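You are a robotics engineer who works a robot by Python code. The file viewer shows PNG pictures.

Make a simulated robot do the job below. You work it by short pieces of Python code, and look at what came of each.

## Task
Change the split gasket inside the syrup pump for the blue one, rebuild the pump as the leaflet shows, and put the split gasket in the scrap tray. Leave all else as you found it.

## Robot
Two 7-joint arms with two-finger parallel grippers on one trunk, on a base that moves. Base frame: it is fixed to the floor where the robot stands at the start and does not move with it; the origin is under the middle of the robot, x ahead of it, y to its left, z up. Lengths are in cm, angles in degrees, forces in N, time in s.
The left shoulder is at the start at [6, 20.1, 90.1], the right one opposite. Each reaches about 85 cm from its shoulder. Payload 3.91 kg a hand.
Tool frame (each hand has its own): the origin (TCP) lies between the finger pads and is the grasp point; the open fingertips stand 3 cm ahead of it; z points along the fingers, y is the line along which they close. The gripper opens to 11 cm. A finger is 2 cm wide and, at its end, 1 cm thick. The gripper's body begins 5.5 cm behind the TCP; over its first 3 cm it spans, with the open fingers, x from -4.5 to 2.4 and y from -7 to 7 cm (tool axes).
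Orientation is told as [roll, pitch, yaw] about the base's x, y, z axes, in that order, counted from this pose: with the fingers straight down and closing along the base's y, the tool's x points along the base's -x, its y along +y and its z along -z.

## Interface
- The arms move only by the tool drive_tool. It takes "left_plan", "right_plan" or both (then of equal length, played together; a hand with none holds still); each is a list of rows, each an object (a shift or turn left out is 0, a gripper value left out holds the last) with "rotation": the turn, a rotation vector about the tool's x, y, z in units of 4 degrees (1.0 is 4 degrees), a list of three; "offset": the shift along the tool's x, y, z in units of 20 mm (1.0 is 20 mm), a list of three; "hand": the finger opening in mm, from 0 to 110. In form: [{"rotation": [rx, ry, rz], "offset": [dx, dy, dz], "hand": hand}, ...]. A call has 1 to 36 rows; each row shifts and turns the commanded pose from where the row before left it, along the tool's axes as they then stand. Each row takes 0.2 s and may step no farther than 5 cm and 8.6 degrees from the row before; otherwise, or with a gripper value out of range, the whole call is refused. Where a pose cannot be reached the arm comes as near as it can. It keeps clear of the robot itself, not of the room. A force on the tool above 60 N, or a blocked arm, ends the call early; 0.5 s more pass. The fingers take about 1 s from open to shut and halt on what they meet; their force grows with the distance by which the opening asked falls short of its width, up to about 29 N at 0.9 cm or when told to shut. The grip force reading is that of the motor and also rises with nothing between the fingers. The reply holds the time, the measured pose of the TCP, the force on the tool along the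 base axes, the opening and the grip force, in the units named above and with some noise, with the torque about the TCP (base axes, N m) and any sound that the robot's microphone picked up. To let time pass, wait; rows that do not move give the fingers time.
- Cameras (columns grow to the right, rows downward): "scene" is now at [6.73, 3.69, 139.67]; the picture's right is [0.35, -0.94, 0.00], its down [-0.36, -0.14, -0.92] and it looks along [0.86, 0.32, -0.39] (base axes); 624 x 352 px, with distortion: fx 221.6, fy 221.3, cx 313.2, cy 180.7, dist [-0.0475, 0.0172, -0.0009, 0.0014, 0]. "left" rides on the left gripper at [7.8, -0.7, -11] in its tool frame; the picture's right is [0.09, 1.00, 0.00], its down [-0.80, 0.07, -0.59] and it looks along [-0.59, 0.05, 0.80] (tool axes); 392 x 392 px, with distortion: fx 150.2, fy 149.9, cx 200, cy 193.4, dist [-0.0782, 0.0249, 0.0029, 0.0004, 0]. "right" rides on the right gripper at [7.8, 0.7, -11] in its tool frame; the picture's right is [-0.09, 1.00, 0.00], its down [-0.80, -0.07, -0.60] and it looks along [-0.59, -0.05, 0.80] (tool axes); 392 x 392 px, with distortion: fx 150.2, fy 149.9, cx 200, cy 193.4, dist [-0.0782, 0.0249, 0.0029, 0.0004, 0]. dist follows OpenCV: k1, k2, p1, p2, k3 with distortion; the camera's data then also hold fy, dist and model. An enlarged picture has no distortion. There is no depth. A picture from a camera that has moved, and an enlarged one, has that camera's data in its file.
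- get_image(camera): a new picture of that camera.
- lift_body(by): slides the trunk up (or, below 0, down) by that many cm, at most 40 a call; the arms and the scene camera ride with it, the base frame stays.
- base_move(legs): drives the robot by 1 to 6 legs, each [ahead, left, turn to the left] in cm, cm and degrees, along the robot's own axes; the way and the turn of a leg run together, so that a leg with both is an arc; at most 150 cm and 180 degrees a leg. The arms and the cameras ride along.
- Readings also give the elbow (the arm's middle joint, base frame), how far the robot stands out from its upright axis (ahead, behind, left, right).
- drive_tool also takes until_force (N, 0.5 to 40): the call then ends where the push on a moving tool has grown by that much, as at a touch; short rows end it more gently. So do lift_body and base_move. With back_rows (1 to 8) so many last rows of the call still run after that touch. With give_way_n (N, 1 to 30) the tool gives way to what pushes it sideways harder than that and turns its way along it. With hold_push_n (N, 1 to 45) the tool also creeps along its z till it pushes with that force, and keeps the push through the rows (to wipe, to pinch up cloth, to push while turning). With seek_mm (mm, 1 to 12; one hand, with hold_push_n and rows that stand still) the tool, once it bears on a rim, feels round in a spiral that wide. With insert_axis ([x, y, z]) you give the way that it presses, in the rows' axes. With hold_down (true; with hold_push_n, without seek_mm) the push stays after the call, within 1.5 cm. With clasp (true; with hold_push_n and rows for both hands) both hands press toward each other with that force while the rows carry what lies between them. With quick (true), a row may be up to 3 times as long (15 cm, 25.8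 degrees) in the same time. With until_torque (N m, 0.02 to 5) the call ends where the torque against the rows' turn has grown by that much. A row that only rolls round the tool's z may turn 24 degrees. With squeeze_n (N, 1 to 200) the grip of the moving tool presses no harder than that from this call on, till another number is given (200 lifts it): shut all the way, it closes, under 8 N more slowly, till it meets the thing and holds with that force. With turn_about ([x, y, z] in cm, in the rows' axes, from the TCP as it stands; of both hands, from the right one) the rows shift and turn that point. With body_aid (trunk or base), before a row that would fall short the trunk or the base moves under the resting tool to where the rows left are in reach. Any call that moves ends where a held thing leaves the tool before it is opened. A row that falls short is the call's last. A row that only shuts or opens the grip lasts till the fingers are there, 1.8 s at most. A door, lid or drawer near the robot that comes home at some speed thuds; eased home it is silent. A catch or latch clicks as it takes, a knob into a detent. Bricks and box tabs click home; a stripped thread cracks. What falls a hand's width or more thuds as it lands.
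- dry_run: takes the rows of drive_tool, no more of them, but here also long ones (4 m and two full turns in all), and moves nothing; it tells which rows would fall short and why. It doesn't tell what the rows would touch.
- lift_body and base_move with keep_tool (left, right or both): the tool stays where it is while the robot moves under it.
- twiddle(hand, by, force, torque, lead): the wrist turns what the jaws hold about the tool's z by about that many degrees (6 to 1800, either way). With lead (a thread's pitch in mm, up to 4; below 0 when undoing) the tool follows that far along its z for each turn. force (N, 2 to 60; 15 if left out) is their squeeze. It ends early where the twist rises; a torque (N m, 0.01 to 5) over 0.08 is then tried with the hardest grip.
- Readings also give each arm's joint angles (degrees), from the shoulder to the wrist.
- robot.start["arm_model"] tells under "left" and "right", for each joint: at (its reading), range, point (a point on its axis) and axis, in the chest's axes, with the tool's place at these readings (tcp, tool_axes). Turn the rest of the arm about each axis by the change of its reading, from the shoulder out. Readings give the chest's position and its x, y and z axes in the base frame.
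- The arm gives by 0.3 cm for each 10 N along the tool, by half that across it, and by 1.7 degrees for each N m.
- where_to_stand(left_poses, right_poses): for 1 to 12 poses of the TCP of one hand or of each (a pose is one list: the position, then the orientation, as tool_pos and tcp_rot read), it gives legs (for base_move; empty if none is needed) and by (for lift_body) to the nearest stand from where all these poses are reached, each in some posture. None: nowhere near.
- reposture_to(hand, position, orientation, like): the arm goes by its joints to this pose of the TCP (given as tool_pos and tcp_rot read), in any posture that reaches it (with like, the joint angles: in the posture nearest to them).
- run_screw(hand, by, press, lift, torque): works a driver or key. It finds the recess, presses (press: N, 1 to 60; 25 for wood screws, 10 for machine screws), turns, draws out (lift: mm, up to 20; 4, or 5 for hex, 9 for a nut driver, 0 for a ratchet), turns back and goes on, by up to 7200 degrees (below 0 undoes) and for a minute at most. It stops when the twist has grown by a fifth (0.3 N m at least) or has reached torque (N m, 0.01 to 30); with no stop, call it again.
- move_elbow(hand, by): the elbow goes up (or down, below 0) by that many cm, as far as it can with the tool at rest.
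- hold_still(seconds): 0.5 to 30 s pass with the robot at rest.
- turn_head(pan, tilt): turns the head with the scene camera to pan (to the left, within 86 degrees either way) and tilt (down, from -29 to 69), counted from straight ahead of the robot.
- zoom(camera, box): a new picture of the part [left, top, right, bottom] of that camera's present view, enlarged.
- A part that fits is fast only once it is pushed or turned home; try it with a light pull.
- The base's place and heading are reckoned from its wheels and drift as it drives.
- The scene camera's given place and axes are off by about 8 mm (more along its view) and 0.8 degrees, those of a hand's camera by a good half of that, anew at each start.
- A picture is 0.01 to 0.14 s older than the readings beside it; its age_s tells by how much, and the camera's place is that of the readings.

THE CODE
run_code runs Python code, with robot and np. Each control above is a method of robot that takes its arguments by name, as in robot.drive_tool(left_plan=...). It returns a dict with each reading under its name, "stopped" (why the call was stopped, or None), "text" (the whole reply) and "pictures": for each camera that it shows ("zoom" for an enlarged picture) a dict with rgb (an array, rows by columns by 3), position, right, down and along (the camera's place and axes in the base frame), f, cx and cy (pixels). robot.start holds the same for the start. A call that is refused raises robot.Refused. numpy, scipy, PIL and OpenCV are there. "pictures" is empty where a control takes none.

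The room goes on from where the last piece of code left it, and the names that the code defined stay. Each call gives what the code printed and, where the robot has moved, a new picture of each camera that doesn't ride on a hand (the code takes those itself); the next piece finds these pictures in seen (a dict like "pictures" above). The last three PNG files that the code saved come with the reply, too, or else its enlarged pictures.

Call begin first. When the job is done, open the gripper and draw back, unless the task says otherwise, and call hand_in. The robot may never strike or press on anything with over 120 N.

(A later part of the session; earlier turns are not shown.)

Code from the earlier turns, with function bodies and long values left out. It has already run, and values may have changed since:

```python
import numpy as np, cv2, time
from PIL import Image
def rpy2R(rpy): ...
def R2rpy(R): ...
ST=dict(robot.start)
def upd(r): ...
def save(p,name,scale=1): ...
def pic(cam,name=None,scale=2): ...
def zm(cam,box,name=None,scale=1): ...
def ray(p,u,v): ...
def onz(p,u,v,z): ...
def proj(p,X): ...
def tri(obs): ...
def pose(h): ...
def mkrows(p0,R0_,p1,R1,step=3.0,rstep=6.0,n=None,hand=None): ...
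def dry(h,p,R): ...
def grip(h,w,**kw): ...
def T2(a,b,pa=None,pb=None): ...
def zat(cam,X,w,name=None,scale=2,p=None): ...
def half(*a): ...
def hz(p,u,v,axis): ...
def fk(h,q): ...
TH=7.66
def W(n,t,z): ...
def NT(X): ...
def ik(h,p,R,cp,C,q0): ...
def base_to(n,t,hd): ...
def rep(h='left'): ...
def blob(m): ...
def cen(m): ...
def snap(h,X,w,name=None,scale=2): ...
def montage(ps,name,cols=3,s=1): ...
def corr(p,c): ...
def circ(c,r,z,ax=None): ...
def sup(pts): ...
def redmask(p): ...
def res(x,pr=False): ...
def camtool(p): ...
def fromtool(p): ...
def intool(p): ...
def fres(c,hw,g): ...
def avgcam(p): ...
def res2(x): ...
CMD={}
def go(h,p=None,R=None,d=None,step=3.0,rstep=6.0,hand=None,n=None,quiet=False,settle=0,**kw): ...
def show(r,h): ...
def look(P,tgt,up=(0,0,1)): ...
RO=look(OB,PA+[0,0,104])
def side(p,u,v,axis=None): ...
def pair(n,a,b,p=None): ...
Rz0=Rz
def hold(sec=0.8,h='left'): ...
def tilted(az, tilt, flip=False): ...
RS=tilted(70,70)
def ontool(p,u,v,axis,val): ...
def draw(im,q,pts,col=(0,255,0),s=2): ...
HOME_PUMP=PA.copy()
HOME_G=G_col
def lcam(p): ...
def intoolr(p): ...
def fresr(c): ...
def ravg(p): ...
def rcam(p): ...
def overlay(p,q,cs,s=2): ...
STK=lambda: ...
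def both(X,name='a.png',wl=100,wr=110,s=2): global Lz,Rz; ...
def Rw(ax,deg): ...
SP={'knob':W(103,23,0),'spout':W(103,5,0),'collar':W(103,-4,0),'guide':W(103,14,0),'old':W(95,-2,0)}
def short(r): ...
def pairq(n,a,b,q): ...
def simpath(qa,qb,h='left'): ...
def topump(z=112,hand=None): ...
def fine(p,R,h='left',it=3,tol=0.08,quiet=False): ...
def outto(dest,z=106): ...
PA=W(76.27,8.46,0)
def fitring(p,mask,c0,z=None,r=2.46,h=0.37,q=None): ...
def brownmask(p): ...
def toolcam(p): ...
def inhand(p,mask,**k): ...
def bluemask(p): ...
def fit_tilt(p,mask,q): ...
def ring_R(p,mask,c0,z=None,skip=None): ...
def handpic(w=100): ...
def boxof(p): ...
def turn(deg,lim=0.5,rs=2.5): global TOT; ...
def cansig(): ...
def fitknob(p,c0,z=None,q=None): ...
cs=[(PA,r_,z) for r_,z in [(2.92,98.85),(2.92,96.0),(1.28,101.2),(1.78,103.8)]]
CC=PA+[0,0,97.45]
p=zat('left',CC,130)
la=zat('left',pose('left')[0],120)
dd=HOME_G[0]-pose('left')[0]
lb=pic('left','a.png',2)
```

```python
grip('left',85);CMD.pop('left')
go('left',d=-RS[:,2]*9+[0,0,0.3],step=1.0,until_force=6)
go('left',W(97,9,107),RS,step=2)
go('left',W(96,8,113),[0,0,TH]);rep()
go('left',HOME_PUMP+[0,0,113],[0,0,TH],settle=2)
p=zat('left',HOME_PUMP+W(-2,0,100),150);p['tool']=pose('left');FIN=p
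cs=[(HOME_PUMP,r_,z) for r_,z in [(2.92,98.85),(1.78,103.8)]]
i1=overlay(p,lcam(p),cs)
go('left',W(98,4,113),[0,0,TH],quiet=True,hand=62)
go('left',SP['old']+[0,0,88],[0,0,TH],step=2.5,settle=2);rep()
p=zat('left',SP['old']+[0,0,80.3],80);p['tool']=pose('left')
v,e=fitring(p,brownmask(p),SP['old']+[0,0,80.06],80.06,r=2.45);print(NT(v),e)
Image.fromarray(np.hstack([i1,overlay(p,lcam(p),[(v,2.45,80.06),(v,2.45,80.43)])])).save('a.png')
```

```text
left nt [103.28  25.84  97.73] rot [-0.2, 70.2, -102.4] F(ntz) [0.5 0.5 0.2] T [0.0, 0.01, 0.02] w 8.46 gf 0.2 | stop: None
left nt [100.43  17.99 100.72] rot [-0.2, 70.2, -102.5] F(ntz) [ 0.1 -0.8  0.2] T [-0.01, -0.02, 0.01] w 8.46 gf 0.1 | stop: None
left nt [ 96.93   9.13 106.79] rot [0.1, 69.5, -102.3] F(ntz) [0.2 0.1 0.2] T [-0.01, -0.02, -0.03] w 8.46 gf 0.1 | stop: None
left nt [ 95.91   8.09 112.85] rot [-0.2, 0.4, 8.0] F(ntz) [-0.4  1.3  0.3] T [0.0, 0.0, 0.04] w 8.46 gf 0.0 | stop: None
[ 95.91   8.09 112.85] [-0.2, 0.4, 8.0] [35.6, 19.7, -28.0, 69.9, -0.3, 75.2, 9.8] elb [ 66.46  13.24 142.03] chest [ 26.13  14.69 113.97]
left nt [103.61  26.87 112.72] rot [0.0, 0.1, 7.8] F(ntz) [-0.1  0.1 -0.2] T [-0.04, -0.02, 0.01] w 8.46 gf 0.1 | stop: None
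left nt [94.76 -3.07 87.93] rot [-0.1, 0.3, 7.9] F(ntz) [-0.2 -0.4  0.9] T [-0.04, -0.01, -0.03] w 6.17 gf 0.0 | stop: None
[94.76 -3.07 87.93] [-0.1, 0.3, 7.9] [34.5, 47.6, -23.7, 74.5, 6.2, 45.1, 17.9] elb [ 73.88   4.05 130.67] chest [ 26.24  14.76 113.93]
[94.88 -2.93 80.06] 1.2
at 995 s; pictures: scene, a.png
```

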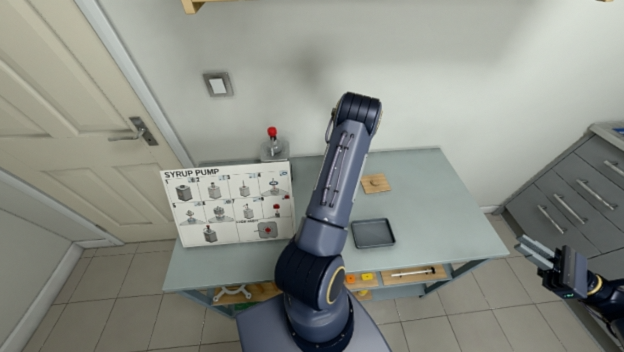

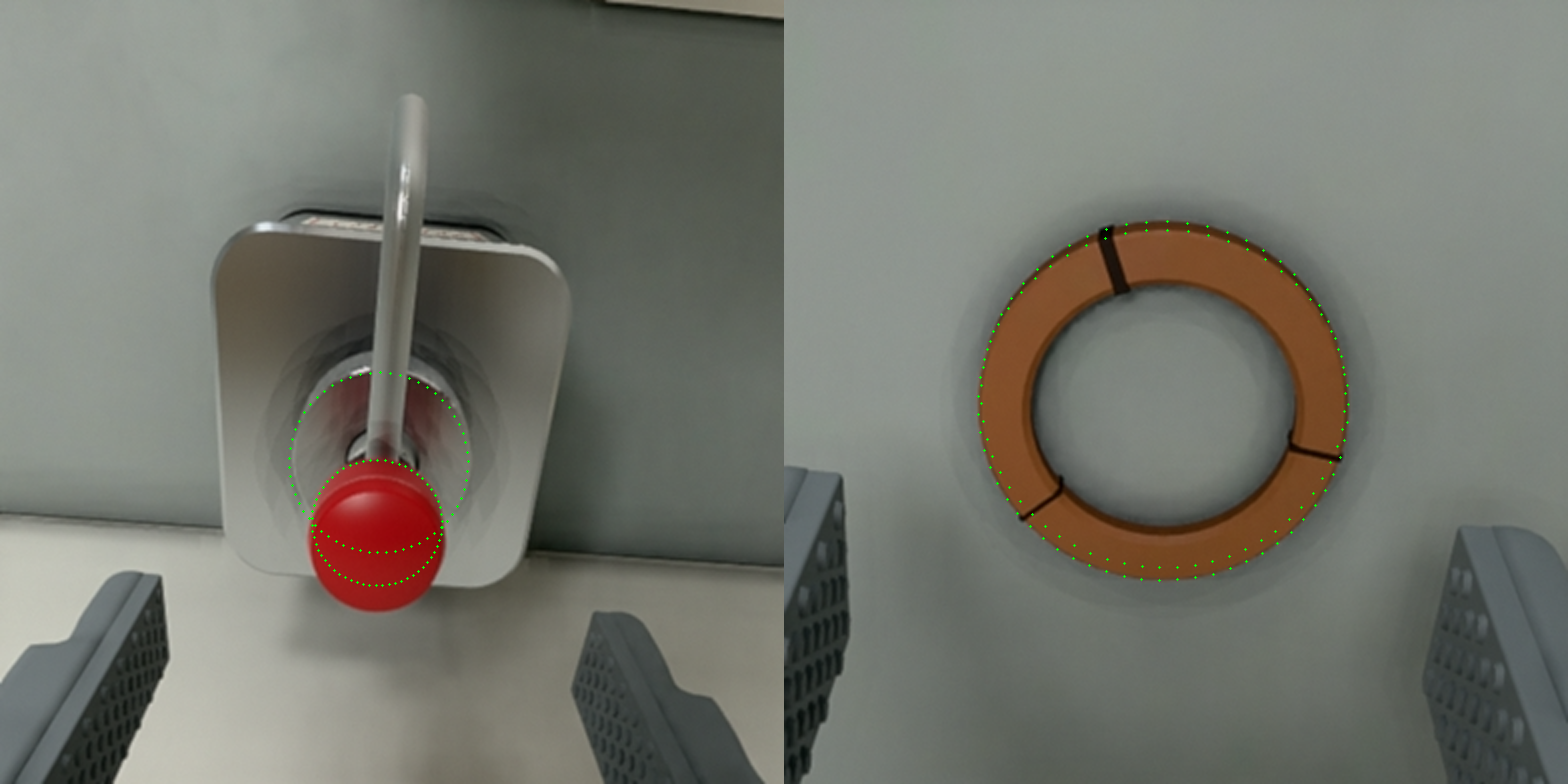

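```python
go('left',v*[1,1,0]+[0,0,83.6],[0,0,TH],step=0.8,until_force=4)
fine(v*[1,1,0]+[0,0,83.45],[0,0,TH])
go('left',d=[0,0,-0.8],step=0.06,until_force=2.5)
go('left',d=[0,0,0.04],n=1)
grip('left',0,squeeze_n=10);hold(0.5)
go('left',d=[0,0,2],step=0.4)
a=zat('left',pose('left')[0]+[0,0,-3],110)
assert ST['left_width']>4.5
go('left',d=[0,0,8],step=1.5)
TR=W(69.4,-9.1,0)
dry('left',TR+[0,0,92],[0,0,TH])
go('left',TR+[0,0,92],[0,0,TH],step=2,settle=2);rep()
p=zat('left',TR+[0,0,81],190);p['tool']=pose('left')
montage([a,overlay(p,lcam(p),[(TR,2.45,80.3)])],'a.png',2,2)
```

```text
left nt [94.82 -2.85 83.73] rot [-0.1, 0.3, 7.5] F(ntz) [ 0.2 -0.3  0.8] T [-0.05, -0.02, -0.01] w 6.17 gf 0.1 | stop: None
left nt [94.75 -2.94 83.43] rot [0.0, -0.1, 7.8] F(ntz) [ 0.2 -0.2  0.8] T [0.02, -0.04, 0.03] w 6.17 gf 0.0 | stop: None
left nt [94.95 -2.94 82.97] rot [0.0, -0.1, 7.7] F(ntz) [-2.   0.6 -0.2] T [0.03, 0.02, -0.01] w 6.17 gf 0.5 | stop: stopped in row 11 (left hand): the force on the tool changed by as much as was asked; the commanded pose now lies on the row's line, as far along as the tool got
left nt [94.94 -2.95 82.97] rot [0.0, -0.1, 7.7] F(ntz) [-0.3 -0.1  1.3] T [0.01, 0.04, 0.0] w 6.17 gf 0.1 | stop: None
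left nt [94.92 -2.93 82.97] rot [0.0, -0.1, 7.7] F(ntz) [-0.3  0.8  0.4] T [0.0, 0.0, -0.03] w 4.79 gf 7.9 | stop: None
left nt [94.9  -2.95 82.97] rot [0.0, -0.1, 7.7] F(ntz) [-0.   0.4  0.1] T [-0.03, -0.01, 0.02] w 4.79 gf 7.8 | stop: None
left nt [94.76 -3.03 84.94] rot [0.0, -0.1, 7.7] F(ntz) [-0.2 -0.4 -0.7] T [0.0, 0.0, -0.04] w 4.79 gf 8.6 | stop: None
left nt [94.87 -3.12 93.01] rot [0.0, -0.1, 7.7] F(ntz) [-1.   0.3 -0.7] T [-0.01, 0.0, 0.07] w 4.79 gf 8.1 | stop: None
every row is in reach
left nt [69.36 -9.14 91.93] rot [0.0, -0.1, 7.7] F(ntz) [-0.6  0.4 -0.3] T [0.0, 0.0, 0.02] w 4.79 gf 7.9 | stop: None
[69.36 -9.14 91.93] [0.0, -0.1, 7.7] [-6.1, 34.3, -34.0, 117.9, -0.6, 24.8, 49.0] elb [ 60.51   0.91 140.93] chest [ 26.17  14.78 114.07]
at 1012 s; pictures: scene, a.png
```

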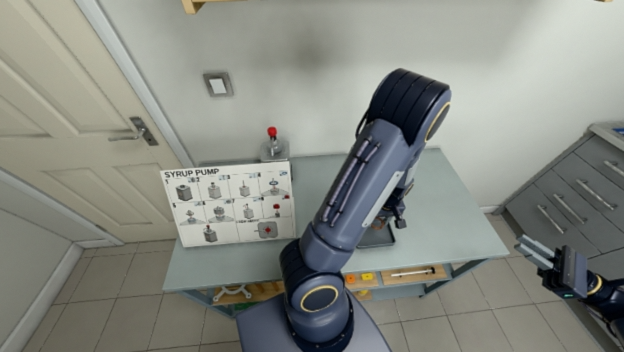

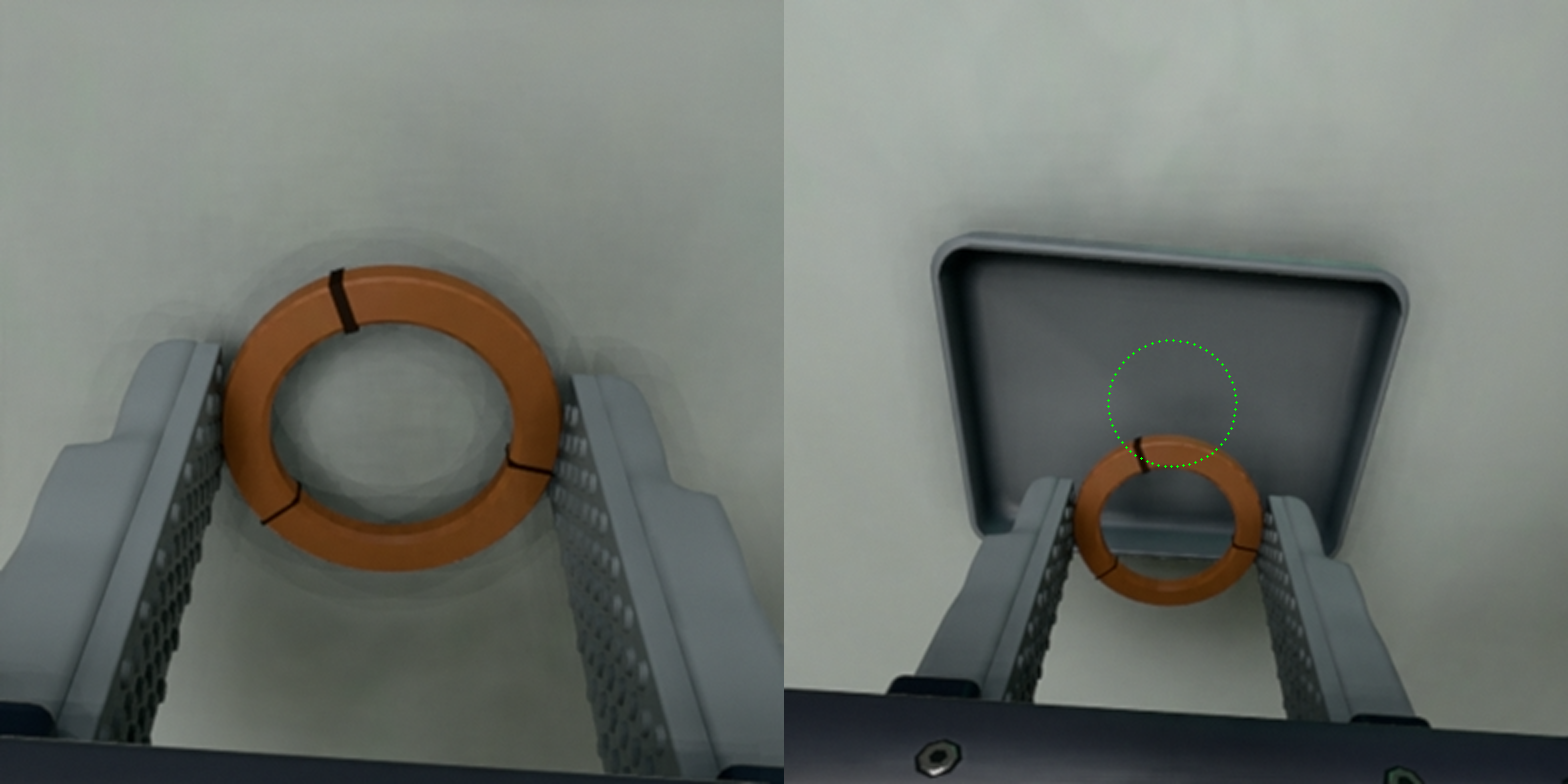

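```python
go('left',TR+[0,0,84.6],[0,0,TH],step=1.0,until_force=4)
go('left',d=[0,0,-1.8],step=0.1,until_force=2.5);hold(0.5)
zt=pose('left')[0][2];assert zt<83.8
go('left',d=[0,0,0.08],n=1,quiet=True)
grip('left',64)
go('left',d=[0,0,10],step=1.2,settle=1)
p=zat('left',TR+[0,0,81],170,'a.png')
```

```text
left nt [69.42 -9.1  84.64] rot [0.0, -0.1, 7.7] F(ntz) [-0.8  0.2  0.6] T [-0.01, -0.03, 0.01] w 4.79 gf 8.1 | stop: None
left nt [69.43 -9.23 83.43] rot [0.1, -0.1, 7.7] F(ntz) [-0.3 -0.1  0.2] T [0.0, -0.02, -0.02] w 4.79 gf 8.5 | stop: stopped in row 14 (left hand): the force on the tool changed by as much as was asked; the commanded pose now lies on the row's line, as far along as the tool got
left nt [69.43 -9.23 83.43] rot [0.1, -0.1, 7.7] F(ntz) [-0.3 -0.2  0.6] T [0.01, 0.0, -0.02] w 4.79 gf 8.4 | stop: None
left nt [69.45 -9.16 83.47] rot [0.1, 0.0, 7.7] F(ntz) [-0.8 -0.2 -0.4] T [0.04, 0.01, 0.01] w 6.38 gf 0.1 | stop: None
left nt [69.46 -9.18 93.5 ] rot [0.1, 0.1, 7.9] F(ntz) [-0.4 -0.5  0.2] T [0.0, 0.02, 0.02] w 6.38 gf 0.1 | stop: None
at 1022 s; pictures: scene, a.png
```

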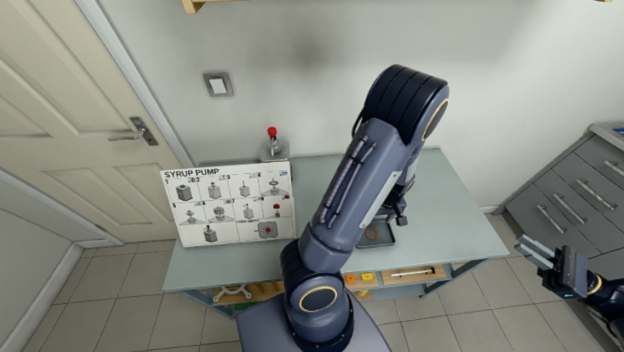

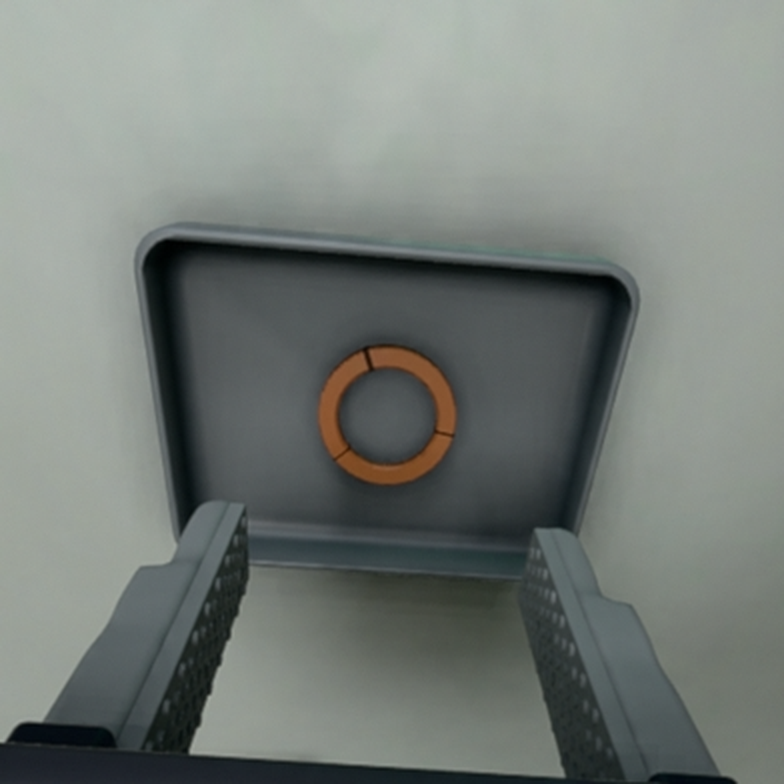

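```python
go('left',W(76,0,118),[0,0,TH],hand=110);rep()
go('right',W(68,-14,99),RO,step=2.5)
go('right',W(73,-5,97),RO,step=2,settle=1)
a=zat('right',HOME_PUMP+[0,0,103],66)
montage([Rz0,a],'a.png',2,2)
go('right',W(66,-16,101),RO,quiet=True)
go('right',W(45,-38,110),RO,hand=110)
r=base_to(10,15,ST['robot x, y, heading'][2])
hold(1.0)
zat('scene',W(88,5,85),260,'b.png')
```

```text
left nt [ 75.92   0.2  117.96] rot [0.1, 0.2, 7.8] F(ntz) [0.2 0.6 0.8] T [-0.02, -0.02, 0.01] w 10.94 gf 0.1 | stop: None
[ 75.92   0.2  117.96] [0.1, 0.2, 7.8] [-21.6, -8.4, -42.0, 101.7, -24.8, 78.5, 53.7] elb [ 57.74  24.87 144.65] chest [ 26.07  14.8  113.96]
right nt [ 68.01 -13.94  99.08] rot [-179.1, 80.3, 54.5] F(ntz) [ 0.4  0.5 -0.7] T [0.02, 0.06, 0.02] w 1.95 gf 0.1 | stop: None
right nt [73.13 -4.94 97.06] rot [-178.7, 80.3, 54.6] F(ntz) [-0.2  0.9 -0.7] T [0.0, 0.04, 0.01] w 1.95 gf 0.0 | stop: None
right nt [ 44.67 -38.2  109.87] rot [-178.7, 80.3, 55.1] F(ntz) [-0.4 -0.3  0.1] T [0.0, 0.02, -0.03] w 10.99 gf 0.1 | stop: None
None [8.38, 16.56, -62.3] [10.51 15.3   0.  ] [71.3, 28.7, 46.8, 33.8]
left nt [ 60.26   0.34 118.  ] rot [0.1, 0.2, 7.8] F(ntz) [-0.8  1.3  0. ] T [0.0, 0.01, 0.0] w 10.94 gf 0.0 | stop: None
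at 1036 s; pictures: scene, a.png, b.png
```

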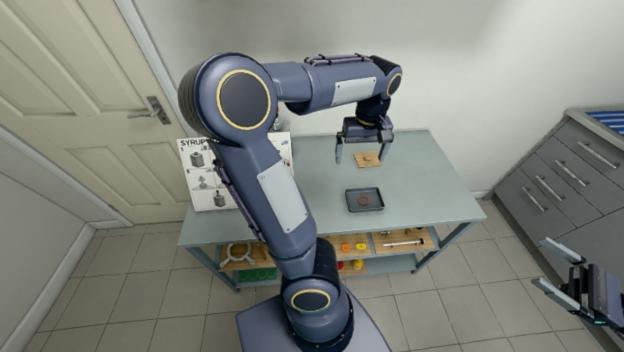

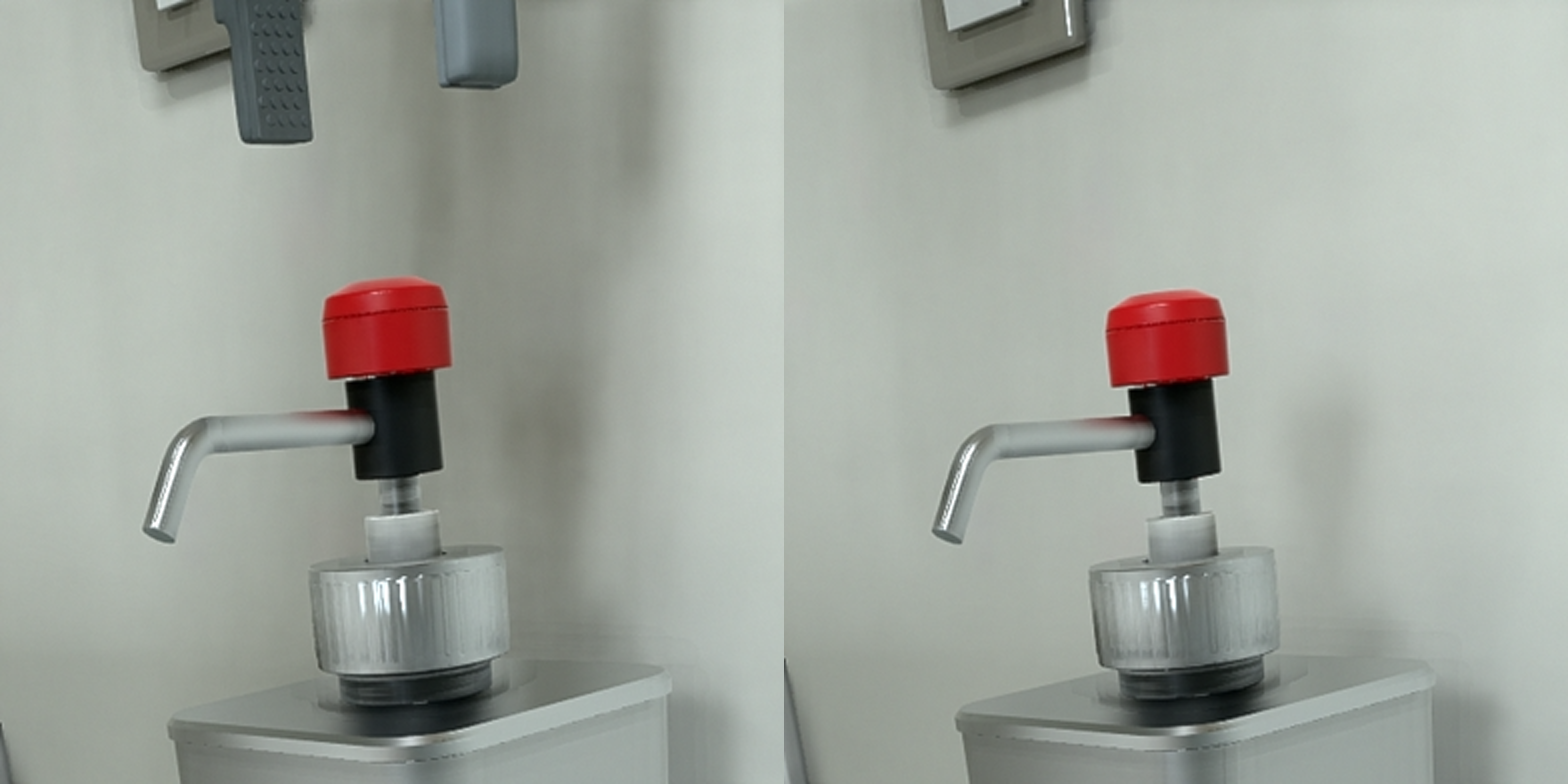

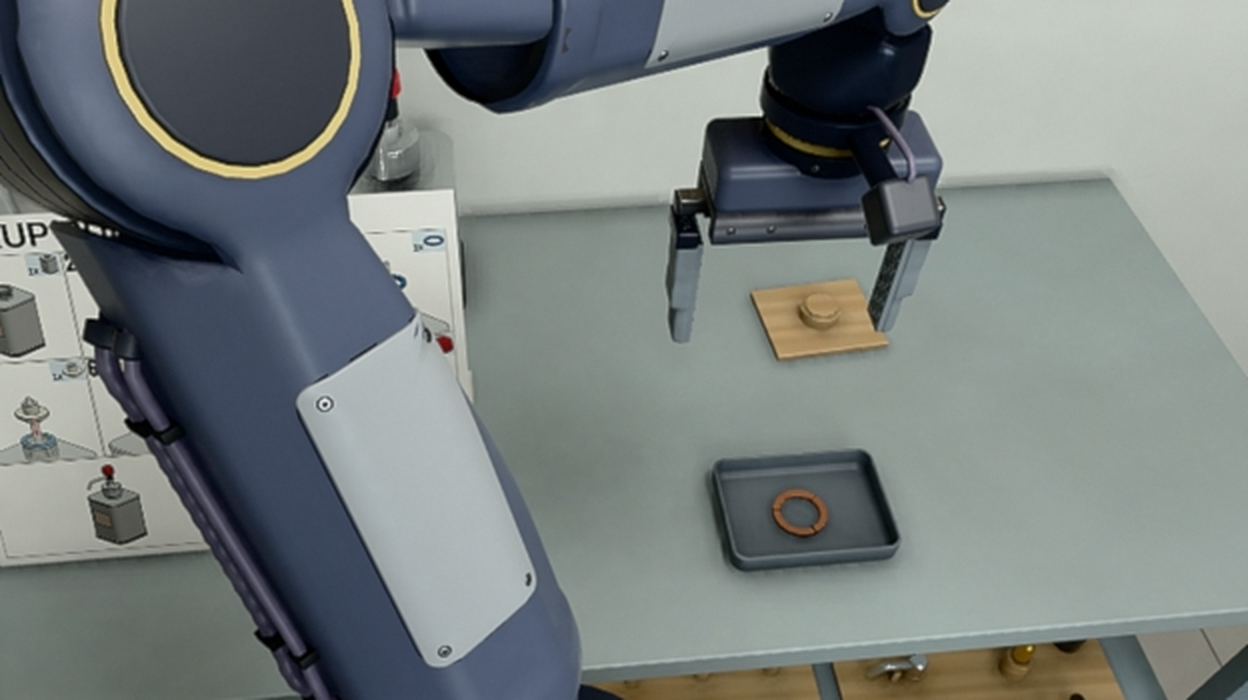

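Request:
hand_in()

```text
Handed in.
```

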